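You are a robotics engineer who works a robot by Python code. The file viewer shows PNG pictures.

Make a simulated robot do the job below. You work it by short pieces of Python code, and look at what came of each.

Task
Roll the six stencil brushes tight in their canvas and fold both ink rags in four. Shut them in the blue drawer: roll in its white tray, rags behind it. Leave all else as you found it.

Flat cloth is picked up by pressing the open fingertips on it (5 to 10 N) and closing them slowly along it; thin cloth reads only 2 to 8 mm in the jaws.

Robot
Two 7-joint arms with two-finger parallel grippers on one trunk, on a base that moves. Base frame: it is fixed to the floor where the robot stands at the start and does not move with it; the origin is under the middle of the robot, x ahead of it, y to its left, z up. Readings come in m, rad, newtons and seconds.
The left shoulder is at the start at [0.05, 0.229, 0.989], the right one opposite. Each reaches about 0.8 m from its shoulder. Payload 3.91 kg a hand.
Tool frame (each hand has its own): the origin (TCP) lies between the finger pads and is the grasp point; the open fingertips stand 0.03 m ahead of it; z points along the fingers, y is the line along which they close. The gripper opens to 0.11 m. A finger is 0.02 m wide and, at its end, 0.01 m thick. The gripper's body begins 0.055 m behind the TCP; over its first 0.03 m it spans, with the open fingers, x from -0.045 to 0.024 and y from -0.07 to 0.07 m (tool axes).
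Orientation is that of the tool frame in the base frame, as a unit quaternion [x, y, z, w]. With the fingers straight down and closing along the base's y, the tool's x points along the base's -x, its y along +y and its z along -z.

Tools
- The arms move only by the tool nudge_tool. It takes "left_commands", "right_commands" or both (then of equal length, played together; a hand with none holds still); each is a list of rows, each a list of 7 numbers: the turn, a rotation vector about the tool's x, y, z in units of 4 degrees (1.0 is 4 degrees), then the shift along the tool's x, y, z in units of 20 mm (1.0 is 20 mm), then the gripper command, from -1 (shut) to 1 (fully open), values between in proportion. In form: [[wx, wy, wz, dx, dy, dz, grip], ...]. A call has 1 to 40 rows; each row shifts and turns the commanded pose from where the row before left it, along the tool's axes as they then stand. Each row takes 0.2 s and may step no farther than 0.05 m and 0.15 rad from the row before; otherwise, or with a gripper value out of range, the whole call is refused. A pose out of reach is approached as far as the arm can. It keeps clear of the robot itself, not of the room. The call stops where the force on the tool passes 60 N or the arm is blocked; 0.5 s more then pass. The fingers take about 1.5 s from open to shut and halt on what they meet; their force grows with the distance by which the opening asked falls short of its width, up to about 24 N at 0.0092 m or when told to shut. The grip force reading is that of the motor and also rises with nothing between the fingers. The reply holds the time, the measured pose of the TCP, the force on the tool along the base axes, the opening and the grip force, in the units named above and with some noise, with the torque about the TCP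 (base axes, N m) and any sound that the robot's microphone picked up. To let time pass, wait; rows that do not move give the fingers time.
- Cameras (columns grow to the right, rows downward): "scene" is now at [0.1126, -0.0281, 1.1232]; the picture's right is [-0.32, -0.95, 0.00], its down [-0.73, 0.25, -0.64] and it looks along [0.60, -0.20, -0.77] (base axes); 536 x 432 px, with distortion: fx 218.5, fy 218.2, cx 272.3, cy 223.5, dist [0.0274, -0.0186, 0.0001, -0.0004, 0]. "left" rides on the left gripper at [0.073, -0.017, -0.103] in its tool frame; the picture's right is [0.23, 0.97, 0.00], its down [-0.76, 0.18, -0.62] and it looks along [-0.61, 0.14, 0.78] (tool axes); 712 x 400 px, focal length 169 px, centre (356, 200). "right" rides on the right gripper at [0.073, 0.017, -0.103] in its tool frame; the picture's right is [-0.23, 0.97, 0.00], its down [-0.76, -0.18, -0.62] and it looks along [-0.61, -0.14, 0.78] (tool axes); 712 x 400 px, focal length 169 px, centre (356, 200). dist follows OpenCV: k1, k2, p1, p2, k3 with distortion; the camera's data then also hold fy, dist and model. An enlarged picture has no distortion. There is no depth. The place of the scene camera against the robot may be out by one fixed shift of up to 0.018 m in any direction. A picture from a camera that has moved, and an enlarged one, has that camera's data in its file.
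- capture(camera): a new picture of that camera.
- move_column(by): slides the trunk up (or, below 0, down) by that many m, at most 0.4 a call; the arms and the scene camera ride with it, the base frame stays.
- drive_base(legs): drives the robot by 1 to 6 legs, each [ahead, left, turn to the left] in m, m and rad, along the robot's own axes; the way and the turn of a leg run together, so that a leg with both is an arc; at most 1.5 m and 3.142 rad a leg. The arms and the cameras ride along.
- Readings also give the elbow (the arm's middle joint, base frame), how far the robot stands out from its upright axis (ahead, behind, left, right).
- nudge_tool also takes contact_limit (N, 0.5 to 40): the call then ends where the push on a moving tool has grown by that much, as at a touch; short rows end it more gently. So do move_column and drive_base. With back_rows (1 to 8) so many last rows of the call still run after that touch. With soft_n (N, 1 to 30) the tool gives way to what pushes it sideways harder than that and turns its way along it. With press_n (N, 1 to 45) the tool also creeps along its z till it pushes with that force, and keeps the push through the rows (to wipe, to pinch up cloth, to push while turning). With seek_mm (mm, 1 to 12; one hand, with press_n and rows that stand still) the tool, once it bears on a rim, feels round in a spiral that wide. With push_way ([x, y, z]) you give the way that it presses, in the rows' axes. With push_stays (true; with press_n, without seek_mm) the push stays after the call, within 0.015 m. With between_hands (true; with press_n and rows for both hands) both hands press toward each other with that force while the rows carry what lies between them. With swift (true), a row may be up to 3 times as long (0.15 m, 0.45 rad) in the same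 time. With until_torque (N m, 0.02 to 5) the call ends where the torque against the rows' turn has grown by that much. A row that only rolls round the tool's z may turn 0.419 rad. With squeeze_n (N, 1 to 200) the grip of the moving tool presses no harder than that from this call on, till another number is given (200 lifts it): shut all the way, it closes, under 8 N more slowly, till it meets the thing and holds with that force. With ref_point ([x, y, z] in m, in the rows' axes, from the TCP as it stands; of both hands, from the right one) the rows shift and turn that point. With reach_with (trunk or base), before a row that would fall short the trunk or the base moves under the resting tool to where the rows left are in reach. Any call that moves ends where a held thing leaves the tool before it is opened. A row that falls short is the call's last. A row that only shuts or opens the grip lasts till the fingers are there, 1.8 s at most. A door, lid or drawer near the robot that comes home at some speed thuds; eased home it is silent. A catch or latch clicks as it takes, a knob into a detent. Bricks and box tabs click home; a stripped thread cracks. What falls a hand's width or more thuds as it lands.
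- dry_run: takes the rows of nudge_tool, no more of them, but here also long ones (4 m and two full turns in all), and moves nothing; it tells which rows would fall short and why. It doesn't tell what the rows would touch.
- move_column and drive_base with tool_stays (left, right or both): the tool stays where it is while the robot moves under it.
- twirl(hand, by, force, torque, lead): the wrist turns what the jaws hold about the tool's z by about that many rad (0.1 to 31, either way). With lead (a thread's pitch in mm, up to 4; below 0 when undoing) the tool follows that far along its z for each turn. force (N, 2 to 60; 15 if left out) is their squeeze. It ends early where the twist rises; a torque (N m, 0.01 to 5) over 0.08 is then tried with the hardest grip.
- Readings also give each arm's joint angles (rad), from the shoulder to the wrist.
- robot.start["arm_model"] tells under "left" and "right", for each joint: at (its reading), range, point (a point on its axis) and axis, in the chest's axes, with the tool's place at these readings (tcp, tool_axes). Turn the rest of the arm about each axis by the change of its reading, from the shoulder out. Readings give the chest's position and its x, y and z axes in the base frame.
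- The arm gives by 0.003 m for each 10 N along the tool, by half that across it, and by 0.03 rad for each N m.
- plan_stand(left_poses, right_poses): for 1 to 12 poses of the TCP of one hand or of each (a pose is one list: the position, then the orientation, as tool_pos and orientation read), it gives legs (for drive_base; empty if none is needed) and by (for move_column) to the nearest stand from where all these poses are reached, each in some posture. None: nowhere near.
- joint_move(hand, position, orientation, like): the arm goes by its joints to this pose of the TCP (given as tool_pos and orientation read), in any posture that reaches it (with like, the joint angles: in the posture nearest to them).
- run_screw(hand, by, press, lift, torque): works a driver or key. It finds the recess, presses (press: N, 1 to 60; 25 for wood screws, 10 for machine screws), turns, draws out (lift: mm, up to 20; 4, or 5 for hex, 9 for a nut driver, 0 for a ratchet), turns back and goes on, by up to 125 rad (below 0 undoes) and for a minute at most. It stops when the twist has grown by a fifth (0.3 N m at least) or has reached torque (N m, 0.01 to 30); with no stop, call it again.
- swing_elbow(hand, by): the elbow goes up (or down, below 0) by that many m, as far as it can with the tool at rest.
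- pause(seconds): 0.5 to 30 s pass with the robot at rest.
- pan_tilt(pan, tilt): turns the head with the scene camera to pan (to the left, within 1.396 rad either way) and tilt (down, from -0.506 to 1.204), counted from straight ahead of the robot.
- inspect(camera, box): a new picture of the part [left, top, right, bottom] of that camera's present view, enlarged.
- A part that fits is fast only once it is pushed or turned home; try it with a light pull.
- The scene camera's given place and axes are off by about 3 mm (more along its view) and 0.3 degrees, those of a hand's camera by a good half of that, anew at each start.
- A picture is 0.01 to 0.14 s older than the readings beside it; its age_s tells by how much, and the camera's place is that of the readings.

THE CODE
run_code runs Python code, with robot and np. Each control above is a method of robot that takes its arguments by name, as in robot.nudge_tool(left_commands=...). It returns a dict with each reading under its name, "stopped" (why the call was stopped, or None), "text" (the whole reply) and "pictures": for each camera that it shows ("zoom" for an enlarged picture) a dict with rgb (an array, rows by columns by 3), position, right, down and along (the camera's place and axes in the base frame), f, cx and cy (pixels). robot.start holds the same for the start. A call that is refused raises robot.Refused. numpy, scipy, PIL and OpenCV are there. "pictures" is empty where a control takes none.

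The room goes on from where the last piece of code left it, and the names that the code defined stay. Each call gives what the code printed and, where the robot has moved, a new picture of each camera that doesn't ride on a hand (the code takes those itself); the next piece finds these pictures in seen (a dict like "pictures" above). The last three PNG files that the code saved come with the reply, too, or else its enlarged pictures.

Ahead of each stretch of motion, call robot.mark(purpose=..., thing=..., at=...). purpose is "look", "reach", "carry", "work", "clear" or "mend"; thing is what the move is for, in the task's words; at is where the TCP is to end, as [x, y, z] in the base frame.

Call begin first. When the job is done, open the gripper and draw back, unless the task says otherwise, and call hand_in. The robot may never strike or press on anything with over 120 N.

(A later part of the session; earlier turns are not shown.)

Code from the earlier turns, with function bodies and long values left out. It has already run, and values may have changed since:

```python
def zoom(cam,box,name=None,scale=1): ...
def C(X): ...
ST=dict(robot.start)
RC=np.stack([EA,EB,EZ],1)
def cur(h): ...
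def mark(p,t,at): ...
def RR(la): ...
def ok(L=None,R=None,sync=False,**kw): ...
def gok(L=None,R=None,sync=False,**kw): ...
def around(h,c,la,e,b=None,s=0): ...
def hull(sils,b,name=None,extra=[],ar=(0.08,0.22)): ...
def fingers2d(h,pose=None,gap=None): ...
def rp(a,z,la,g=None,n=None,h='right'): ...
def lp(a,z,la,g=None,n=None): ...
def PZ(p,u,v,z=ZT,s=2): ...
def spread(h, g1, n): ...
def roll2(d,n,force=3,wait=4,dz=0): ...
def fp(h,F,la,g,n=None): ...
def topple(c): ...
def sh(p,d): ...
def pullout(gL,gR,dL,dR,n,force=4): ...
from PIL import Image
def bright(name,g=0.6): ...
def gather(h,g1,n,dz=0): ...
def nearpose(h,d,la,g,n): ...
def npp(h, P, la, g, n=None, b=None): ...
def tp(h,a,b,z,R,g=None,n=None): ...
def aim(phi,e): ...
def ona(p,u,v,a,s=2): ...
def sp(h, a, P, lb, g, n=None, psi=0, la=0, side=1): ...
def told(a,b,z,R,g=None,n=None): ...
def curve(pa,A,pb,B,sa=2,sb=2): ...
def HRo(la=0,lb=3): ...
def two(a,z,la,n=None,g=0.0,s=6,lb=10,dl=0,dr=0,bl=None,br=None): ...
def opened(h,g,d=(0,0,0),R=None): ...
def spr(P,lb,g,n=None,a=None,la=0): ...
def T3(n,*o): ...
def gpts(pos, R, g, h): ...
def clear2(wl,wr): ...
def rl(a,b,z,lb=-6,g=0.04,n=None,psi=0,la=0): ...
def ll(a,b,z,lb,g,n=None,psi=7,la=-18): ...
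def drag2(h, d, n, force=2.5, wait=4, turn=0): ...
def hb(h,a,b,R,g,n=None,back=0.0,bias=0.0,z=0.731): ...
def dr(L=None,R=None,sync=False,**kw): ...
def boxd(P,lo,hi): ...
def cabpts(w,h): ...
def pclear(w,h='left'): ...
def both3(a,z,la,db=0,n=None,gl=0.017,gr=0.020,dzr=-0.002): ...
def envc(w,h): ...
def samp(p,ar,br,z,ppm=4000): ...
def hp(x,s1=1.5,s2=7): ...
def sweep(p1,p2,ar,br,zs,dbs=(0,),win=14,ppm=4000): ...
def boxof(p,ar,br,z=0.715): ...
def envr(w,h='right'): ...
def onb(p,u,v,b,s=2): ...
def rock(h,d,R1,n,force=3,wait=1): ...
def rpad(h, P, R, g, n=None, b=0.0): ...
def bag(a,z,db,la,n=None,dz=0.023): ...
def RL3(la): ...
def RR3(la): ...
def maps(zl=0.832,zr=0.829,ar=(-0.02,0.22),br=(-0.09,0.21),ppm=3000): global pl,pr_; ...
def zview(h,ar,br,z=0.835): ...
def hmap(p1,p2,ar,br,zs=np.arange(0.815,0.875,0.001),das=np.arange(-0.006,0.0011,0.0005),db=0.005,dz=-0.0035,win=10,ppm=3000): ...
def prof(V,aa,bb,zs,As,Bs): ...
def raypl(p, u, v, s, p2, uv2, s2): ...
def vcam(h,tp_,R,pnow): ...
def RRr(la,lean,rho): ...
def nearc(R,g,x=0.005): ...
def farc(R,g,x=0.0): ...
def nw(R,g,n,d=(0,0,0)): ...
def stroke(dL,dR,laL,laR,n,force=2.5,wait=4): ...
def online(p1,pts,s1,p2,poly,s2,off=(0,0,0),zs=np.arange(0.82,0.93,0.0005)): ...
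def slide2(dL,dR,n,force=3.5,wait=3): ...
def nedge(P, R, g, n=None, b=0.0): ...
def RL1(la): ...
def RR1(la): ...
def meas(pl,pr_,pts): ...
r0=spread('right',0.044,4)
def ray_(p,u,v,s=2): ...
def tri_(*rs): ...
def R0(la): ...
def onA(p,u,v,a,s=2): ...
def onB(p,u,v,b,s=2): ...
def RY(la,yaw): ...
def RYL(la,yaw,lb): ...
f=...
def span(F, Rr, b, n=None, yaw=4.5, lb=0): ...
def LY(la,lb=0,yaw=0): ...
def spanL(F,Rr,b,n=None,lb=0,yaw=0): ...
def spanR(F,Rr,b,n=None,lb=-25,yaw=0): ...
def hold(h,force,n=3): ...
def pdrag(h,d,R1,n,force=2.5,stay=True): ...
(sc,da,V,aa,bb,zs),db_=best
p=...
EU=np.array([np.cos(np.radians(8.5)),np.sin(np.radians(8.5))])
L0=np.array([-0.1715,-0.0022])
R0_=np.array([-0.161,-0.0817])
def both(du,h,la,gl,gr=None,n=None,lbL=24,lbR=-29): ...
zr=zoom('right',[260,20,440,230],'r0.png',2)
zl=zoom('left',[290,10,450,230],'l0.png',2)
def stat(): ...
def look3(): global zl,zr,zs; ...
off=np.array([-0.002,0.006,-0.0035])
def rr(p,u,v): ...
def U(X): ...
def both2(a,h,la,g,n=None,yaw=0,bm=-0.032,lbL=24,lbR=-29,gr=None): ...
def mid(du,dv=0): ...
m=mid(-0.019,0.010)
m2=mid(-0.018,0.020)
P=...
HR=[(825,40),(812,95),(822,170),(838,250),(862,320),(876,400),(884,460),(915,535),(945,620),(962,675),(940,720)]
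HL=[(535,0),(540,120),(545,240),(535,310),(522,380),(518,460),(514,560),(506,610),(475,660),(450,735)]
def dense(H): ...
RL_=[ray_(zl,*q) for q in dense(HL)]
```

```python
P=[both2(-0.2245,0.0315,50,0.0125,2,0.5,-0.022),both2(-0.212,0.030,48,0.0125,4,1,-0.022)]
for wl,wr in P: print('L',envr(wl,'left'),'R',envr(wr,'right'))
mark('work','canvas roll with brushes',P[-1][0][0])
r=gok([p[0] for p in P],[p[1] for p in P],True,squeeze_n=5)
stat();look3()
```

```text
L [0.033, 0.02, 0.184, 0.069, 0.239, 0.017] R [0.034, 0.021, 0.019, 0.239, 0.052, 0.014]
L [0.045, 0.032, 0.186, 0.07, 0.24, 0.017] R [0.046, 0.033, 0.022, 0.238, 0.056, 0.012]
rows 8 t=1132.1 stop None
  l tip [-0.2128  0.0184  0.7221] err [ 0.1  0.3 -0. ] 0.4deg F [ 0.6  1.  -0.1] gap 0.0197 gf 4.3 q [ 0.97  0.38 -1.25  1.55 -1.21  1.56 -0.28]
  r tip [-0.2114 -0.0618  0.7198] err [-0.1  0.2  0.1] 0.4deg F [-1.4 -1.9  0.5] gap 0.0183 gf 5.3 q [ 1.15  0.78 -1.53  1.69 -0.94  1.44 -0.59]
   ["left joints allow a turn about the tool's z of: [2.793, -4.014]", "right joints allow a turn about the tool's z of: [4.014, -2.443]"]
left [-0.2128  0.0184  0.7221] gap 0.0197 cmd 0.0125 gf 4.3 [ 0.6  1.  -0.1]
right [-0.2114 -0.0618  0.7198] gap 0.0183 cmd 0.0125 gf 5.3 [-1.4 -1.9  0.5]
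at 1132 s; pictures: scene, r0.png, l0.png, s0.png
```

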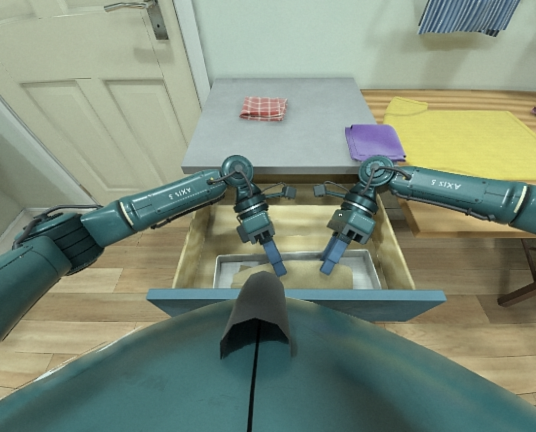

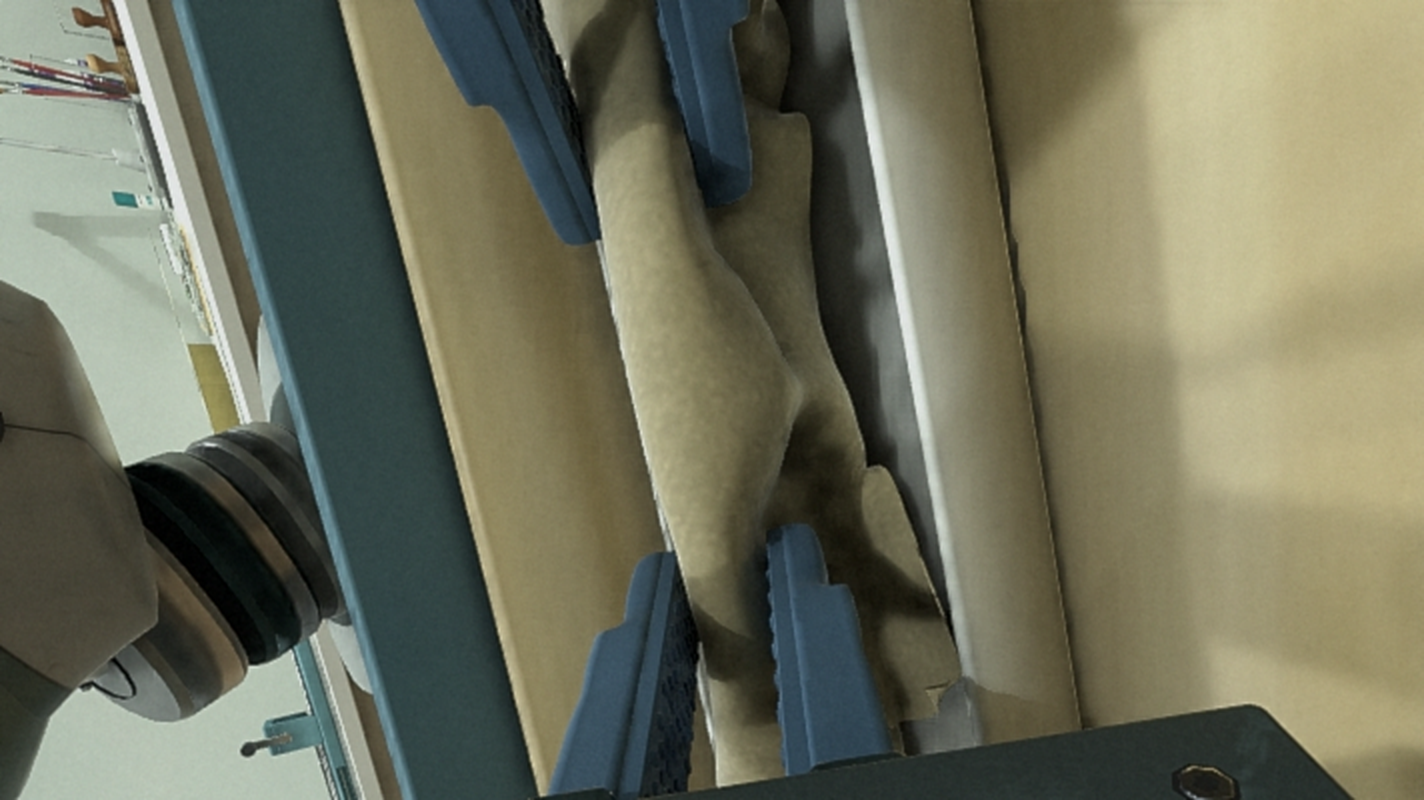

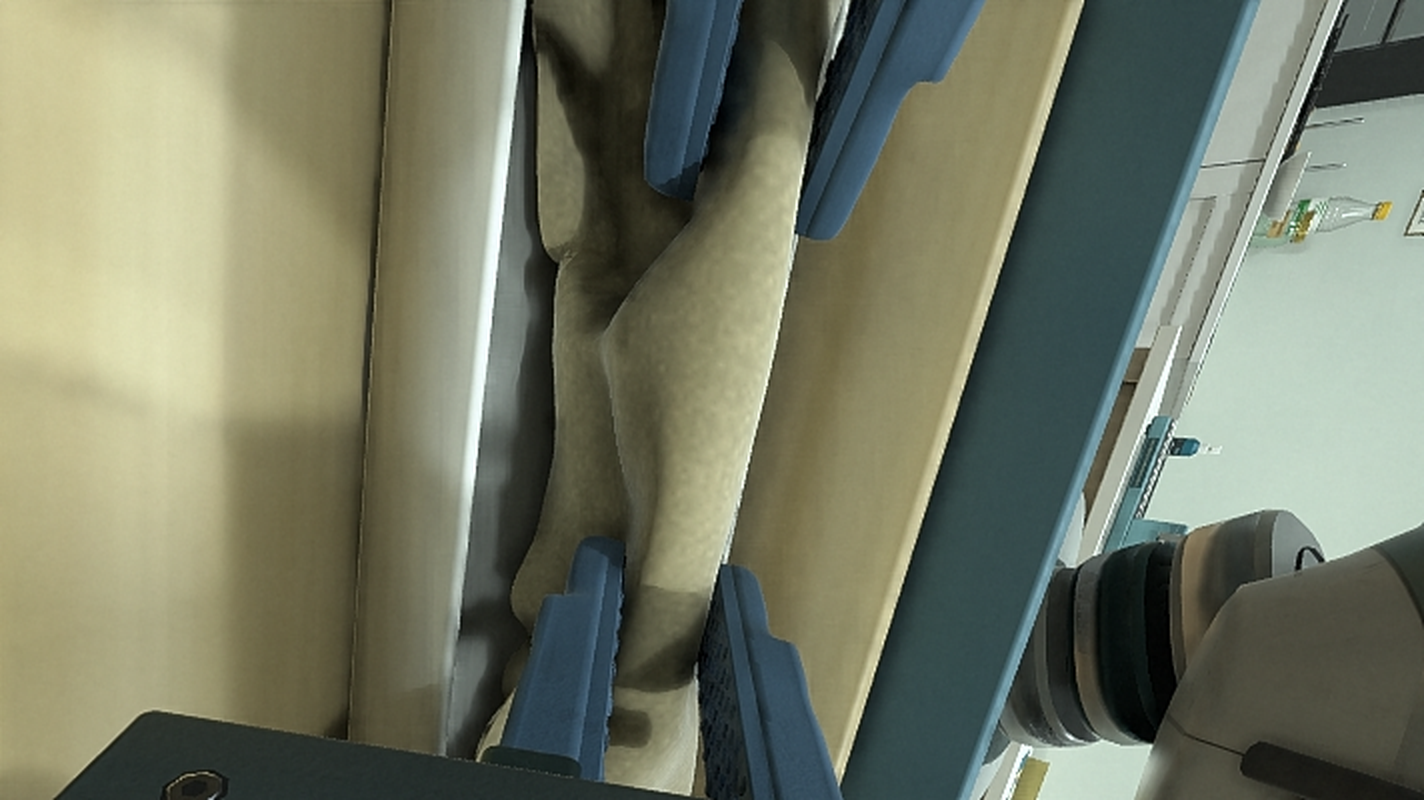

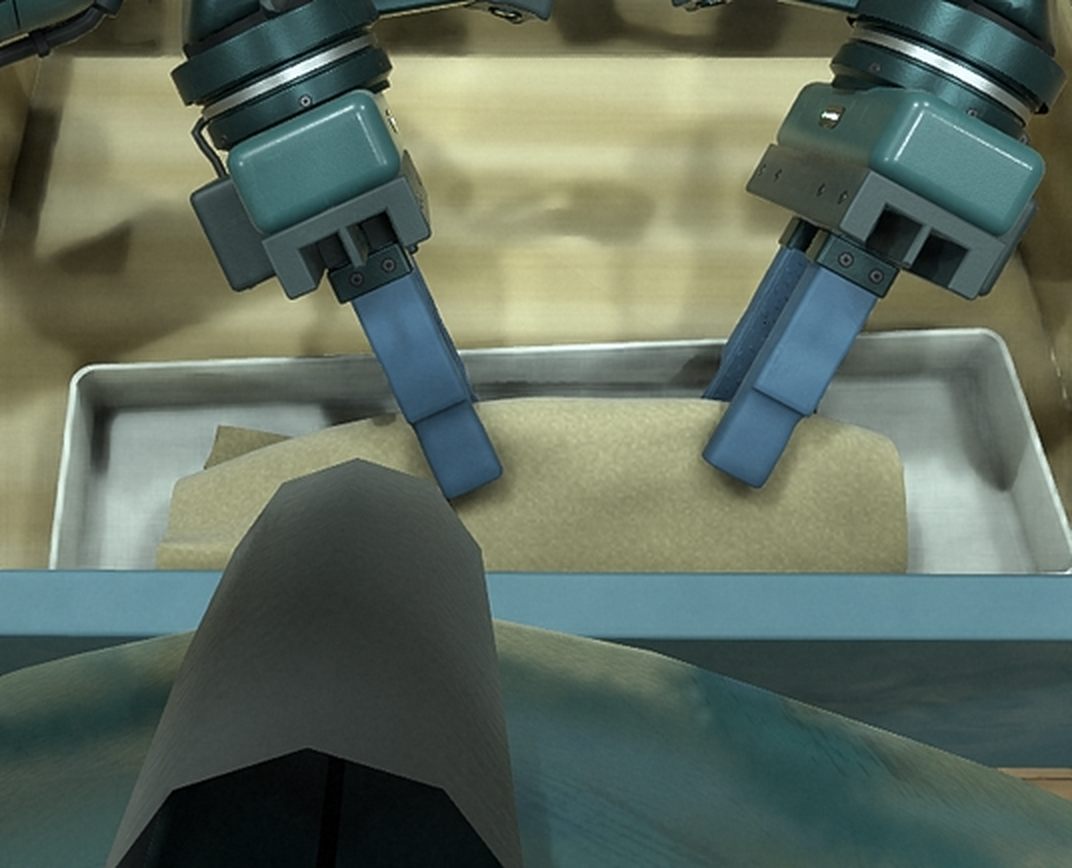

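```python
for nm,r_,l_ in [('notch1',(866,467),(558,262)),('notch2',(806,114),(512,596))]:
    X,e=tri_(rr(zr,*r_),ray_(zl,*l_));print(nm,X,e,'h',round(X[2]-0.692,4))
print('left tail corner',PZ(zs,218,426,0.694))
z1=zoom('right',[330,60,420,215],'r1.png',2)
z2=zoom('left',[310,40,390,215],'l1.png',2)
```

```text
notch1 [-0.1939 -0.0469  0.69  ] [0.0007, 0.0007] h -0.002
notch2 [-0.1938  0.0281  0.6922] [0.0005, 0.0005] h 0.0002
left tail corner [-0.1834  0.1074  0.694 ]
at 1132 s; pictures: r1.png, l1.png
```

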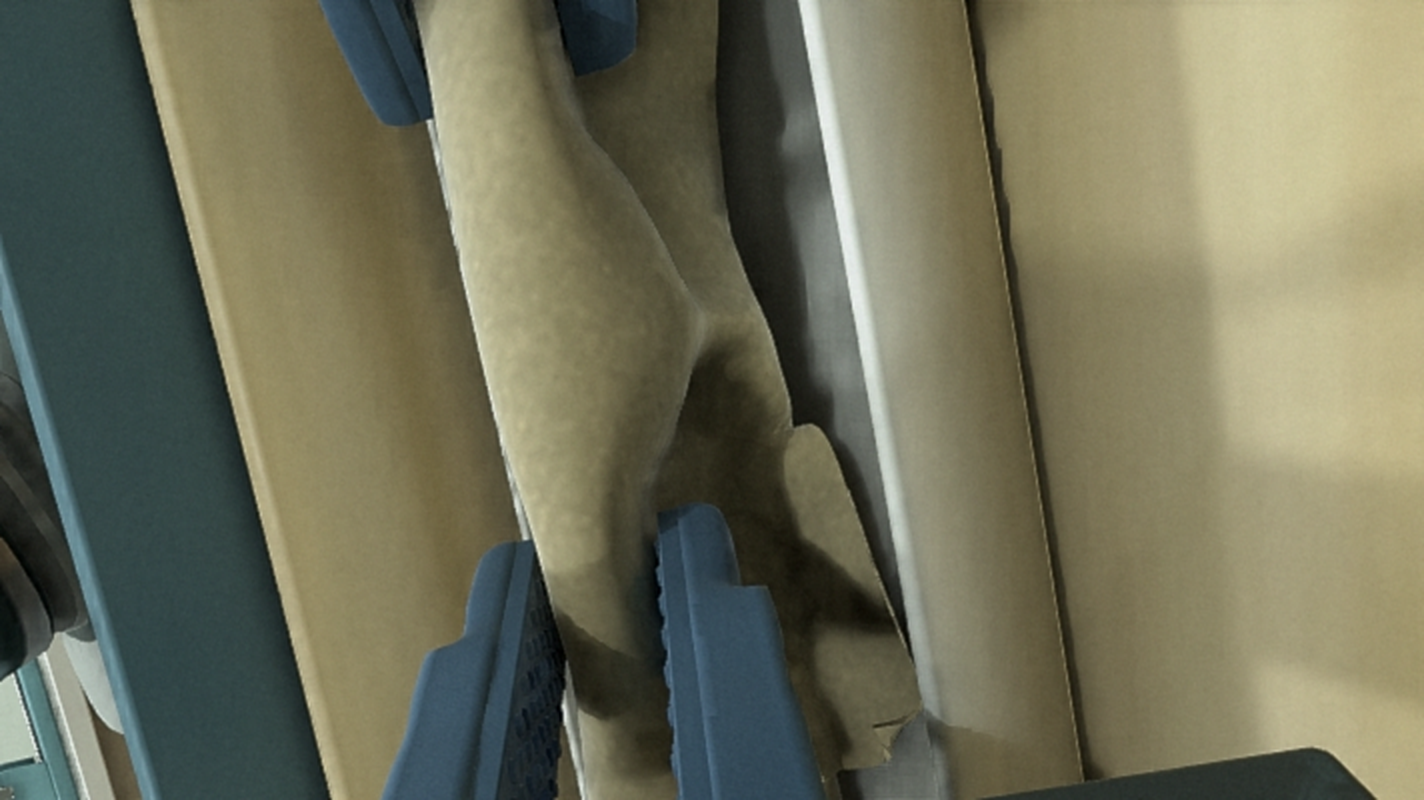

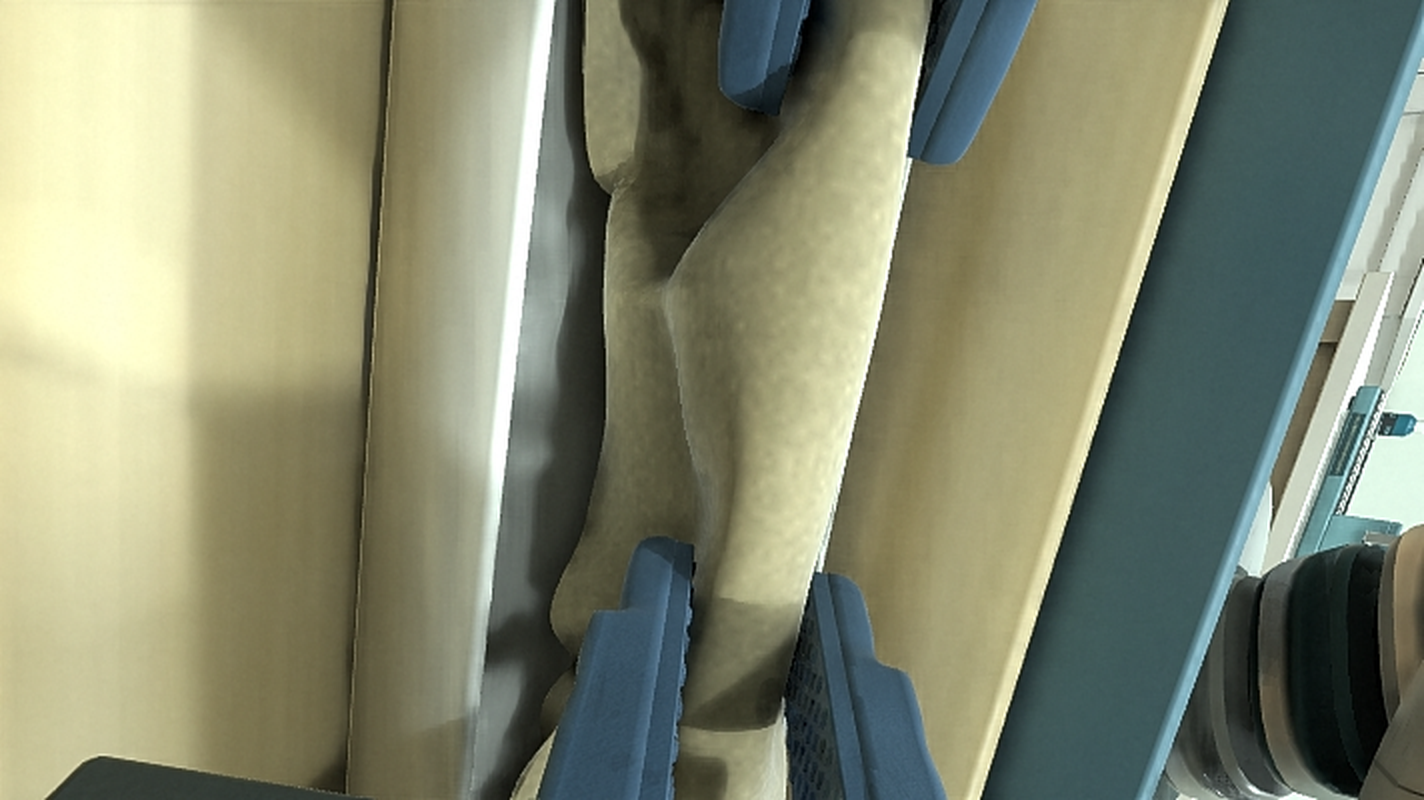

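```python
P=[both2(-0.2105,0.027,48,0.0125,2,1,-0.022),both2(-0.204,0.026,47,0.0125,3,1,-0.022)]
for wl,wr in P: print('L',envr(wl,'left'),'R',envr(wr,'right'))
mark('work','canvas roll with brushes',P[-1][0][0])
r=gok([p[0] for p in P],[p[1] for p in P],True,squeeze_n=5)
stat();look3()
```

```text
L [0.046, 0.033, 0.186, 0.068, 0.24, 0.014] R [0.048, 0.035, 0.02, 0.238, 0.054, 0.008]
L [0.053, 0.04, 0.186, 0.069, 0.24, 0.013] R [0.054, 0.041, 0.021, 0.238, 0.055, 0.008]
rows 7 t=1134.1 stop None
  l tip [-0.2042  0.0177  0.7176] err [ 0.4 -0.3 -0.4] 0.3deg F [-0.   0.1  0.5] gap 0.0197 gf 4.5 q [ 0.98  0.37 -1.25  1.54 -1.23  1.56 -0.29]
  r tip [-0.2038 -0.0626  0.7153] err [-0.4 -0.4 -0.2] 0.4deg F [-0.9 -0.7  0.7] gap 0.0183 gf 5.1 q [ 1.16  0.76 -1.53  1.66 -0.96  1.45 -0.61]
   ["left joints allow a turn about the tool's z of: [2.618, -4.014]", "right joints allow a turn about the tool's z of: [4.189, -2.443]"]
left [-0.2042  0.0177  0.7176] gap 0.0197 cmd 0.0125 gf 4.5 [-0.   0.1  0.5]
right [-0.2038 -0.0626  0.7153] gap 0.0183 cmd 0.0125 gf 5.1 [-0.9 -0.7  0.7]
at 1134 s; pictures: scene, r0.png, l0.png, s0.png
```

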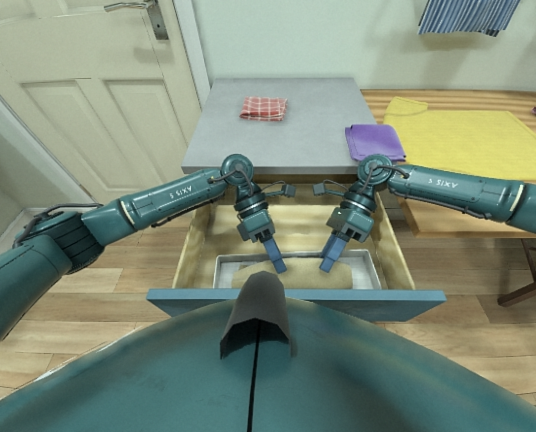

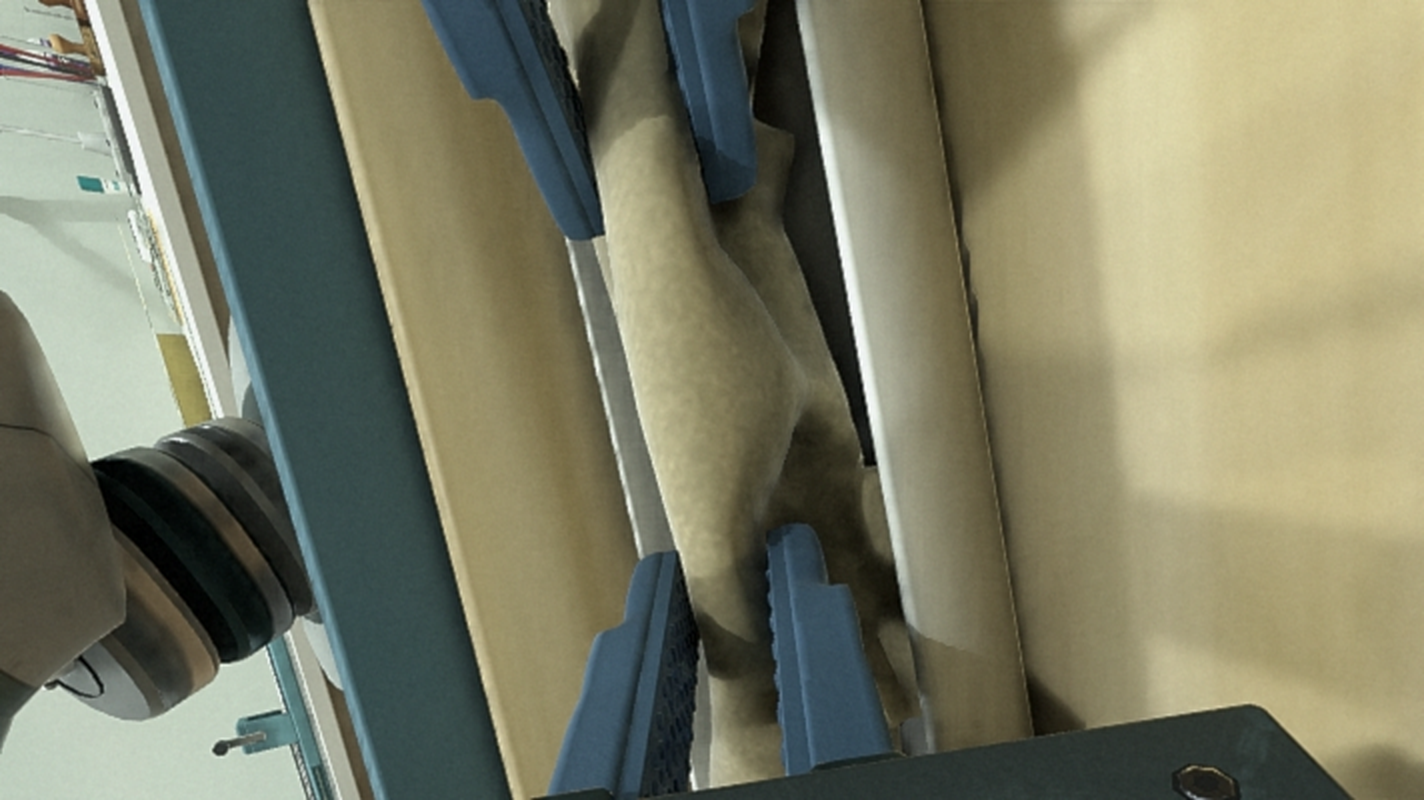

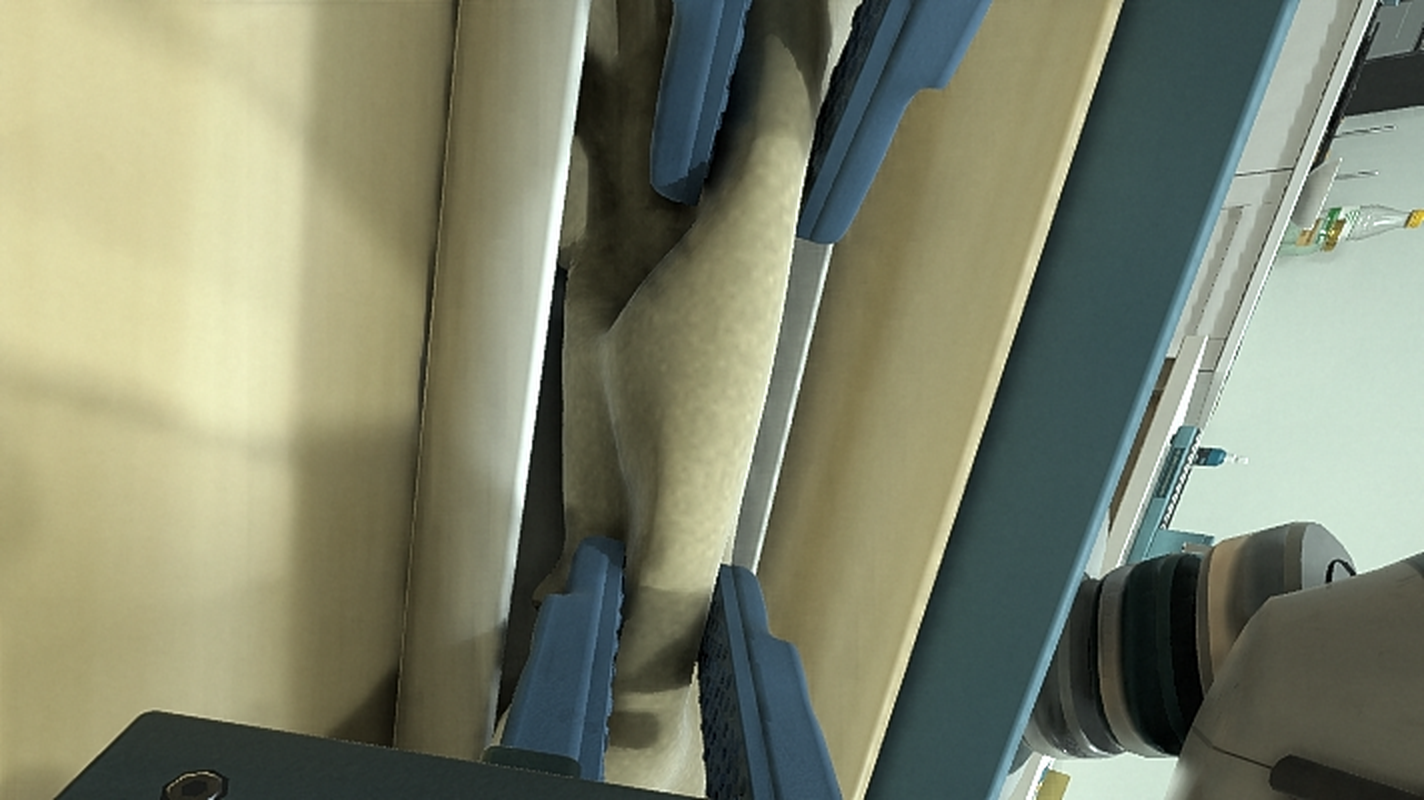

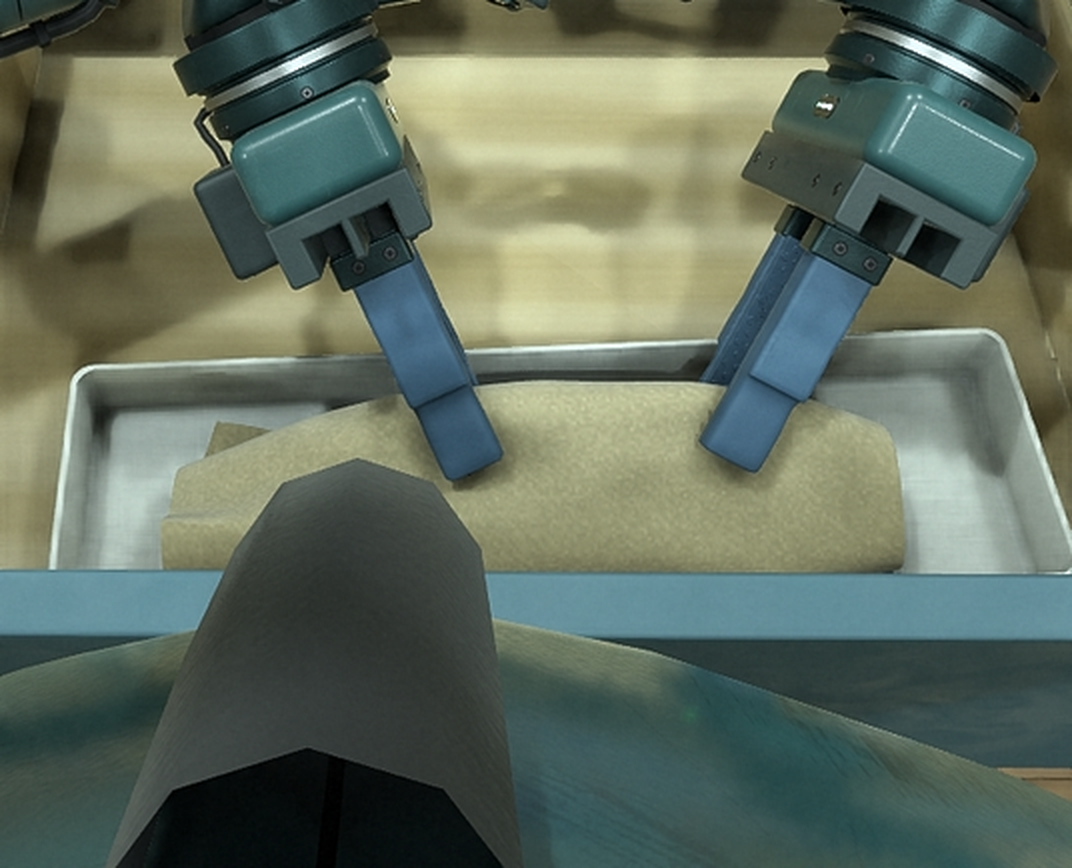

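```python
for nm,r_,l_ in [('notch1',(862,465),(566,268)),('notch2',(795,135),(534,598))]:
    X,e=tri_(rr(zr,*r_),ray_(zl,*l_));print(nm,X,e,'h',round(X[2]-0.692,4))
print('left tail corner',PZ(zs,217,423,0.694))
z1=zoom('right',[330,60,420,215],None);z2=zoom('left',[310,40,390,215],None)
def gam(p,name,g=0.55,s=2):
    im=(255*(p['rgb']/255.)**g).astype(np.uint8);Image.fromarray(im).resize((im.shape[1]*s,im.shape[0]*s),Image.LANCZOS).save(name)
gam(z1,'r1.png');gam(z2,'l1.png')
```

```text
notch1 [-0.1857 -0.0467  0.6872] [0.0007, 0.0007] h -0.0048
notch2 [-0.1933  0.0281  0.6858] [0.0001, 0.0001] h -0.0062
left tail corner [-0.1822  0.1079  0.694 ]
at 1134 s; pictures: r1.png, l1.png
```

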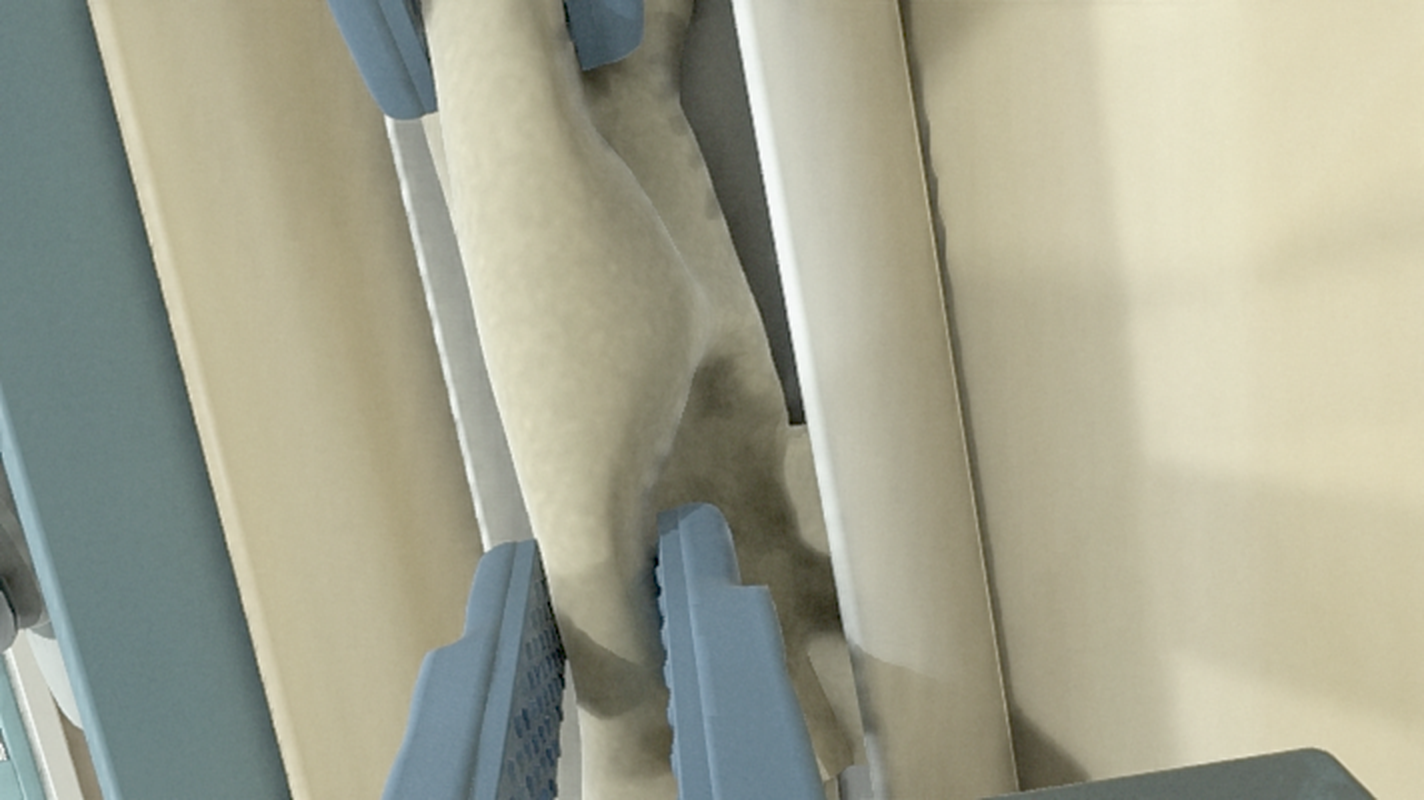

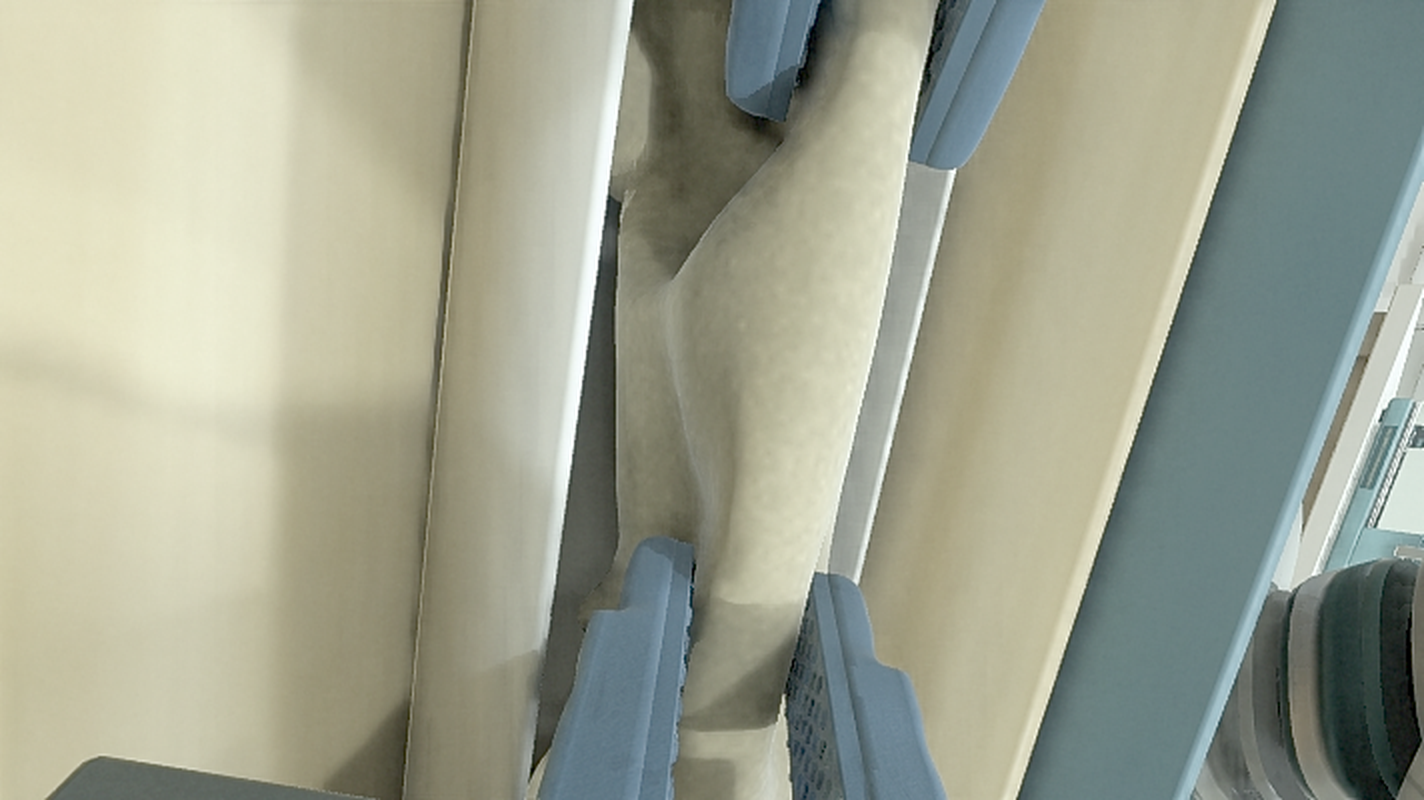

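```python
FLR=0.6878
P=[both2(-0.206,0.035,48,0.0125,2,0.5,-0.022),both2(-0.232,0.0365,51,0.0125,5,-0.5,-0.022),both2(-0.227,0.033,51,0.0125,2,0,-0.022),both2(-0.2255,0.0258,50.5,0.0125,3,0,-0.022),both2(-0.213,0.0255,48.5,0.0125,5,0,-0.022)]
for wl,wr in P: print('L',envr(wl,'left'),'R',envr(wr,'right'))
mark('work','canvas roll with brushes',P[-1][0][0])
r=gok([p[0] for p in P],[p[1] for p in P],True,squeeze_n=5)
stat();look3();gam(zr,'r0.png',0.7);gam(zl,'l0.png',0.7)
```

```text
L [0.051, 0.038, 0.185, 0.074, 0.239, 0.016] R [0.052, 0.039, 0.023, 0.239, 0.057, 0.011]
L [0.027, 0.014, 0.182, 0.072, 0.236, 0.02] R [0.025, 0.012, 0.017, 0.241, 0.05, 0.019]
L [0.031, 0.018, 0.183, 0.069, 0.237, 0.015] R [0.031, 0.018, 0.016, 0.24, 0.048, 0.012]
L [0.033, 0.02, 0.183, 0.066, 0.237, 0.011] R [0.032, 0.019, 0.012, 0.24, 0.045, 0.008]
L [0.045, 0.032, 0.183, 0.069, 0.237, 0.011] R [0.044, 0.031, 0.015, 0.24, 0.049, 0.008]
rows 19 t=1138.2 stop None
  l tip [-0.2132  0.0184  0.7179] err [-0.1  0.2  0.4] 0.4deg F [ 0.2 -0.2 -0.7] gap 0.0199 gf 5.3 q [ 0.97  0.36 -1.26  1.53 -1.21  1.57 -0.29]
  r tip [-0.2129 -0.0616  0.7139] err [0.3 0.5 0.5] 0.4deg F [-2.2 -0.4  4.8] gap 0.0181 gf 4.3 q [ 1.13  0.78 -1.53  1.69 -0.94  1.44 -0.58]
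   ["left joints allow a turn about the tool's z of: [2.618, -4.014]", "right joints allow a turn about the tool's z of: [4.014, -2.443]"]
left [-0.2132  0.0184  0.7179] gap 0.0199 cmd 0.0125 gf 5.3 [ 0.2 -0.2 -0.7]
right [-0.2129 -0.0616  0.7139] gap 0.0181 cmd 0.0125 gf 4.3 [-2.2 -0.4  4.8]
at 1138 s; pictures: scene, s0.png, r0.png, l0.png
```

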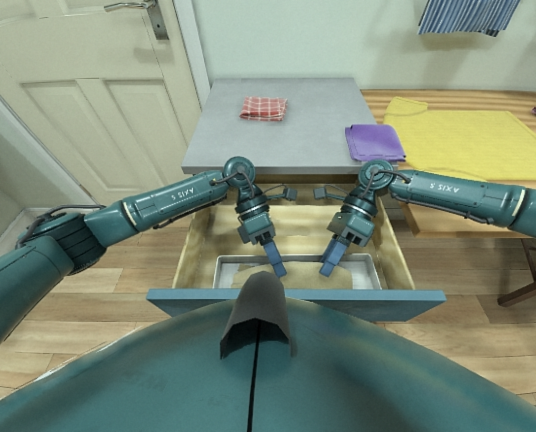

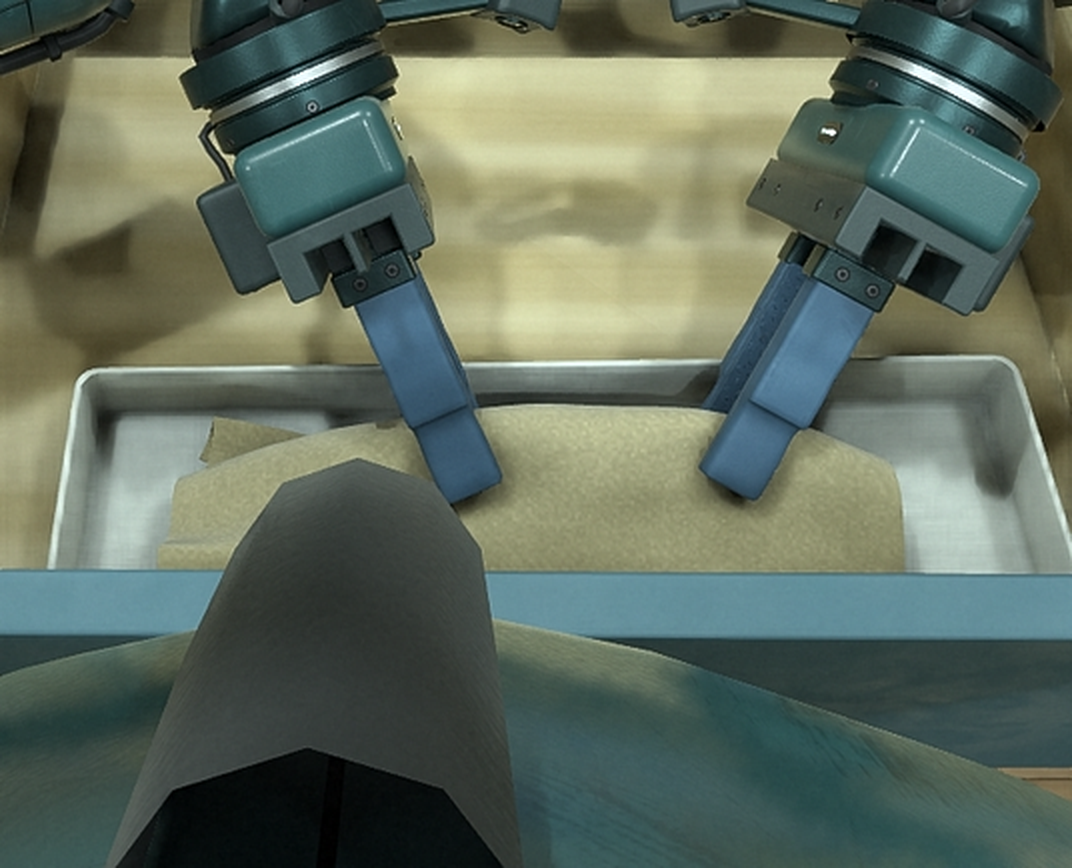

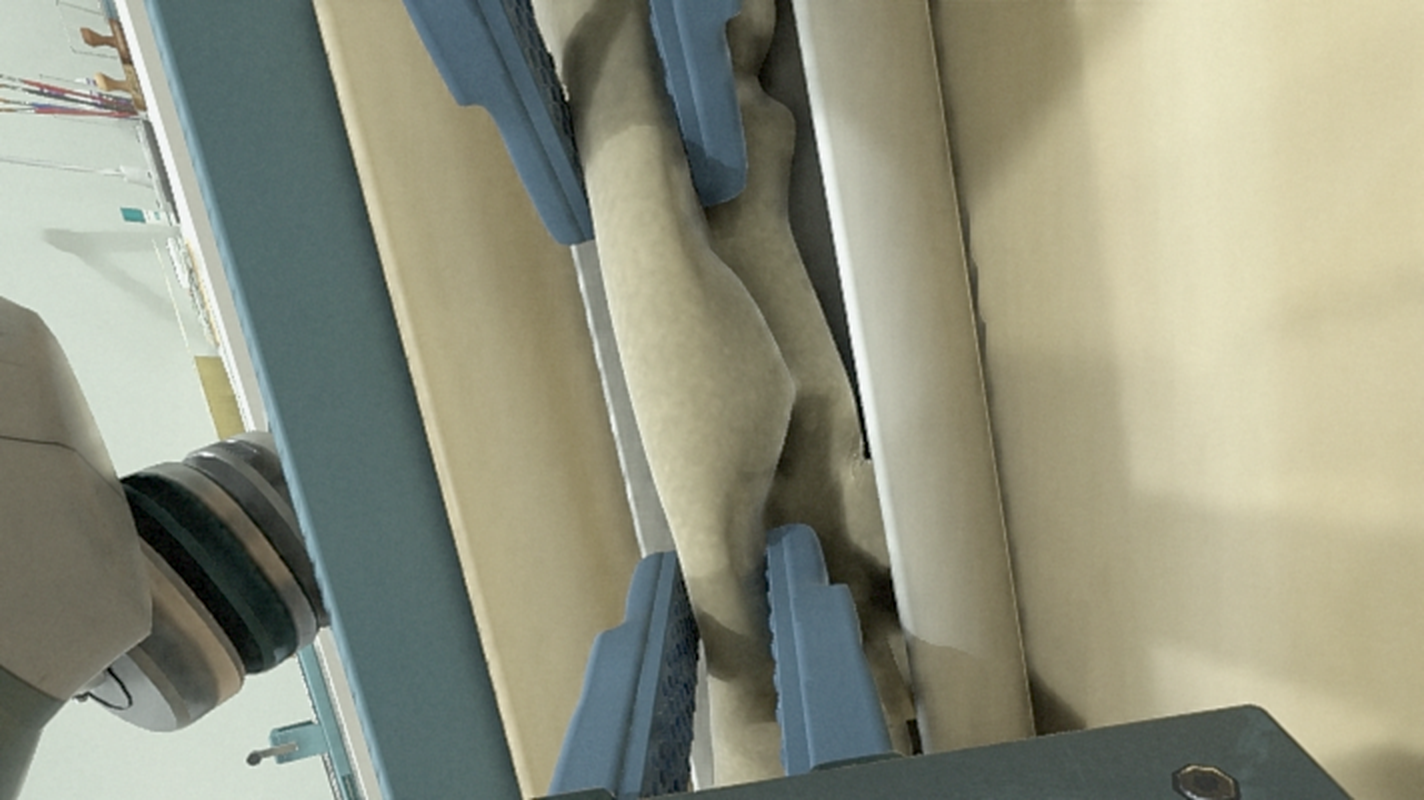

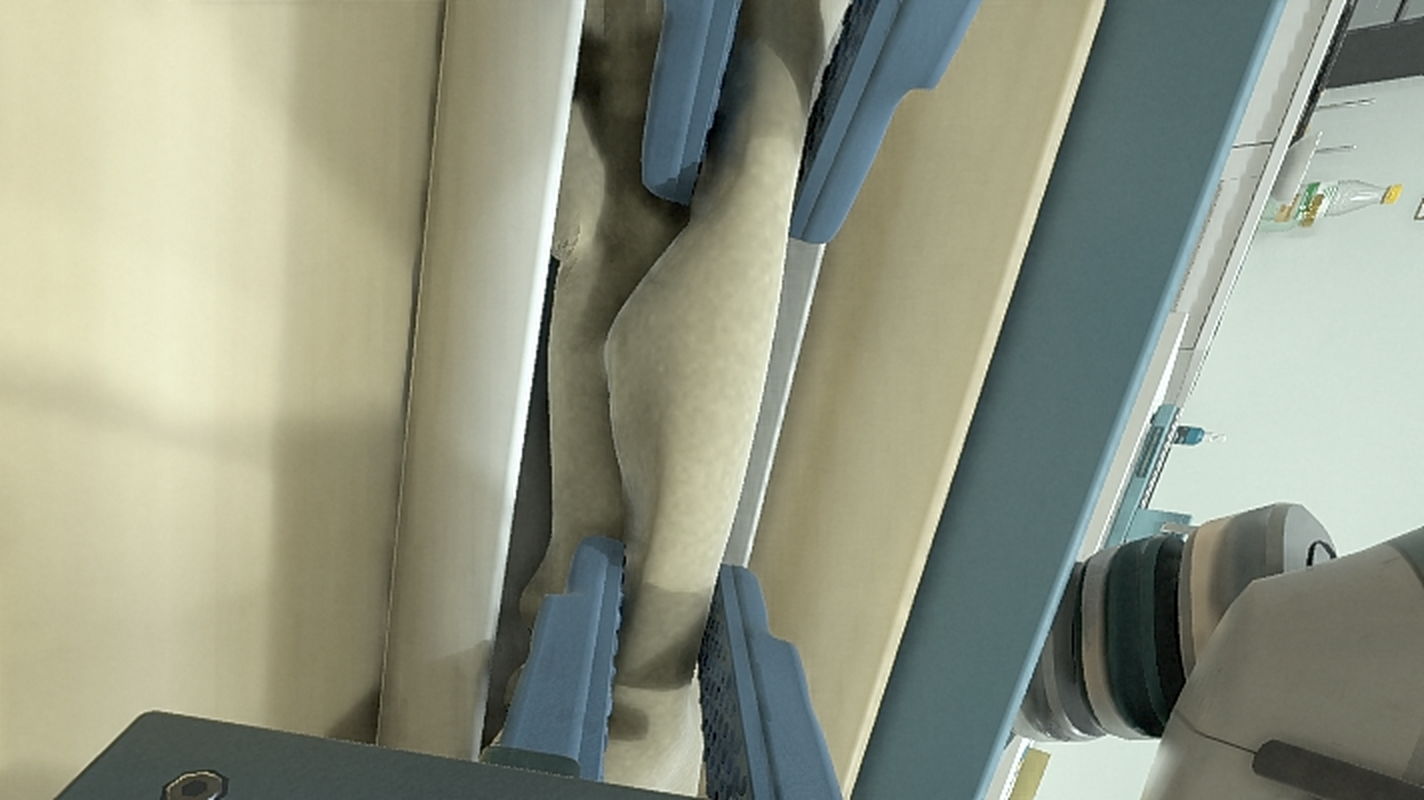

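```python
print([k for k in ST if 'right' in k])
F=RC.T@np.array(ST['right_wrist_force']);Tq=RC.T@np.array(ST['right_wrist_torque']) if 'right_wrist_torque' in ST else None
print(F,Tq, RC.T@np.array(ST['left_wrist_torque']))
p,Rm=cur('right');pc=C(p)
F0=np.array([-1.0,-0.6,0.4])
f=F-F0
r0=np.cross(f,Tq)/f.dot(f)
print('tcp',pc,'line of action through',pc+r0,'dir',f/np.linalg.norm(f))
for u,v in [(85,375),(500,362),(1000,357)]:
    print('rim',(u,v),PZ(zs,u,v,0.716))
for nm,r_,l_ in [('notch1',(864,458),(558,262)),('notch2',(794,118),(522,598))]:
    X,e=tri_(rr(zr,*r_),ray_(zl,*l_));print(nm,X,e,'h',round(X[2]-0.692,4))
```

```text
['right_tool_pos', 'right_orientation', 'right_wrist_force', 'right_torque', 'right_finger_gap', 'right_gripper_force', 'right_joint angles', 'right_elbow', "right joints allow a turn about the tool's z of", 'stopped in row 10 (right hand)', 'right_mean force', 'stopped in row 7 (right hand)', 'stopped in row 13 (right hand)', 'right hand out of reach, approached as far as the arm can', 'stopped in row 6 (right hand)', 'stopped in row 5 (right hand)', 'stopped in row 3 (right hand)', 'stopped in row 9 (right hand)', 'stopped in row 11 (right hand)']
Traceback (most recent call last):
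  File "code511", line 4, in <module>
    print(F,Tq, RC.T@np.array(ST['left_wrist_torque']))
                              ~~^^^^^^^^^^^^^^^^^^^^^
KeyError: 'left_wrist_torque'
at 1138 s; pictures: none, as the robot has not moved
```

```python
F=RC.T@np.array(ST['right_wrist_force']);Tq=RC.T@np.array(ST['right_torque'])
print(F,Tq, RC.T@np.array(ST['left_torque']))
p,Rm=cur('right');pc=C(p)
f=F-np.array([-1.0,-0.6,0.4])
r0=np.cross(f,Tq)/f.dot(f)
print('tcp',pc,'line of action through',pc+r0,'dir',f/np.linalg.norm(f))
for u,v in [(85,375),(500,362),(1000,357)]:
    print('rim',(u,v),PZ(zs,u,v,0.716))
for nm,r_,l_ in [('notch1',(864,458),(558,262)),('notch2',(794,118),(522,598))]:
    X,e=tri_(rr(zr,*r_),ray_(zl,*l_));print(nm,X,e,'h',round(X[2]-0.692,4))
```

```text
[-2.217  -0.4184  4.8   ] [-0.0092 -0.004  -0.11  ] [ 0.0156  0.0395 -0.08  ]
tcp [-0.1931 -0.0762  0.7312] line of action through [-0.1932 -0.0845  0.7315] dir [-0.2664  0.0398  0.9631]
rim (85, 375) [-0.1745  0.1527  0.716 ]
rim (500, 362) [-0.169   0.0058  0.716 ]
rim (1000, 357) [-0.1667 -0.1727  0.716 ]
notch1 [-0.192  -0.0455  0.6884] [0.0005, 0.0005] h -0.0036
notch2 [-0.1968  0.0283  0.6879] [0.0001, 0.0001] h -0.0041
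at 1138 s; pictures: none, as the robot has not moved
```

```python
P=[both2(-0.205,0.026,42,0.0125,3,0,-0.022),both2(-0.199,0.0245,31,0.0125,3,0,-0.022)]
for wl,wr in P: print('L',envr(wl,'left'),'R',envr(wr,'right'))
mark('work','canvas roll with brushes',P[-1][0][0])
r=gok([p[0] for p in P],[p[1] for p in P],True,squeeze_n=5,contact_limit=5)
stat();look3();gam(zr,'r0.png',0.7);gam(zl,'l0.png',0.7)
```

```text
L [0.051, 0.038, 0.185, 0.079, 0.238, 0.032] R [0.051, 0.038, 0.024, 0.241, 0.061, 0.029]
L [0.054, 0.043, 0.19, 0.09, 0.241, 0.064] R [0.049, 0.042, 0.036, 0.245, 0.075, 0.065]
rows 8 t=1140.4 stop None
  l tip [-0.1988  0.0178  0.7173] err [ 0.1 -0.2  0.8] 0.2deg F [ 0.9 -0.3 -0.8] gap 0.0199 gf 5.2 q [ 1.02  0.43 -1.28  1.74 -1.43  1.45 -0.25]
  r tip [-0.1982 -0.0616  0.7116] err [ 0.7  0.5 -0.6] 0.4deg F [-1.8 -0.4  1.6] gap 0.0181 gf 5.2 q [ 1.19  0.87 -1.53  1.88 -1.16  1.25 -0.58]
   ["left joints allow a turn about the tool's z of: [2.618, -3.316]", "right joints allow a turn about the tool's z of: [4.014, -2.443]"]
left [-0.1988  0.0178  0.7173] gap 0.0199 cmd 0.0125 gf 5.2 [ 0.9 -0.3 -0.8]
right [-0.1982 -0.0616  0.7116] gap 0.0181 cmd 0.0125 gf 5.2 [-1.8 -0.4  1.6]
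at 1141 s; pictures: scene, s0.png, r0.png, l0.png
```

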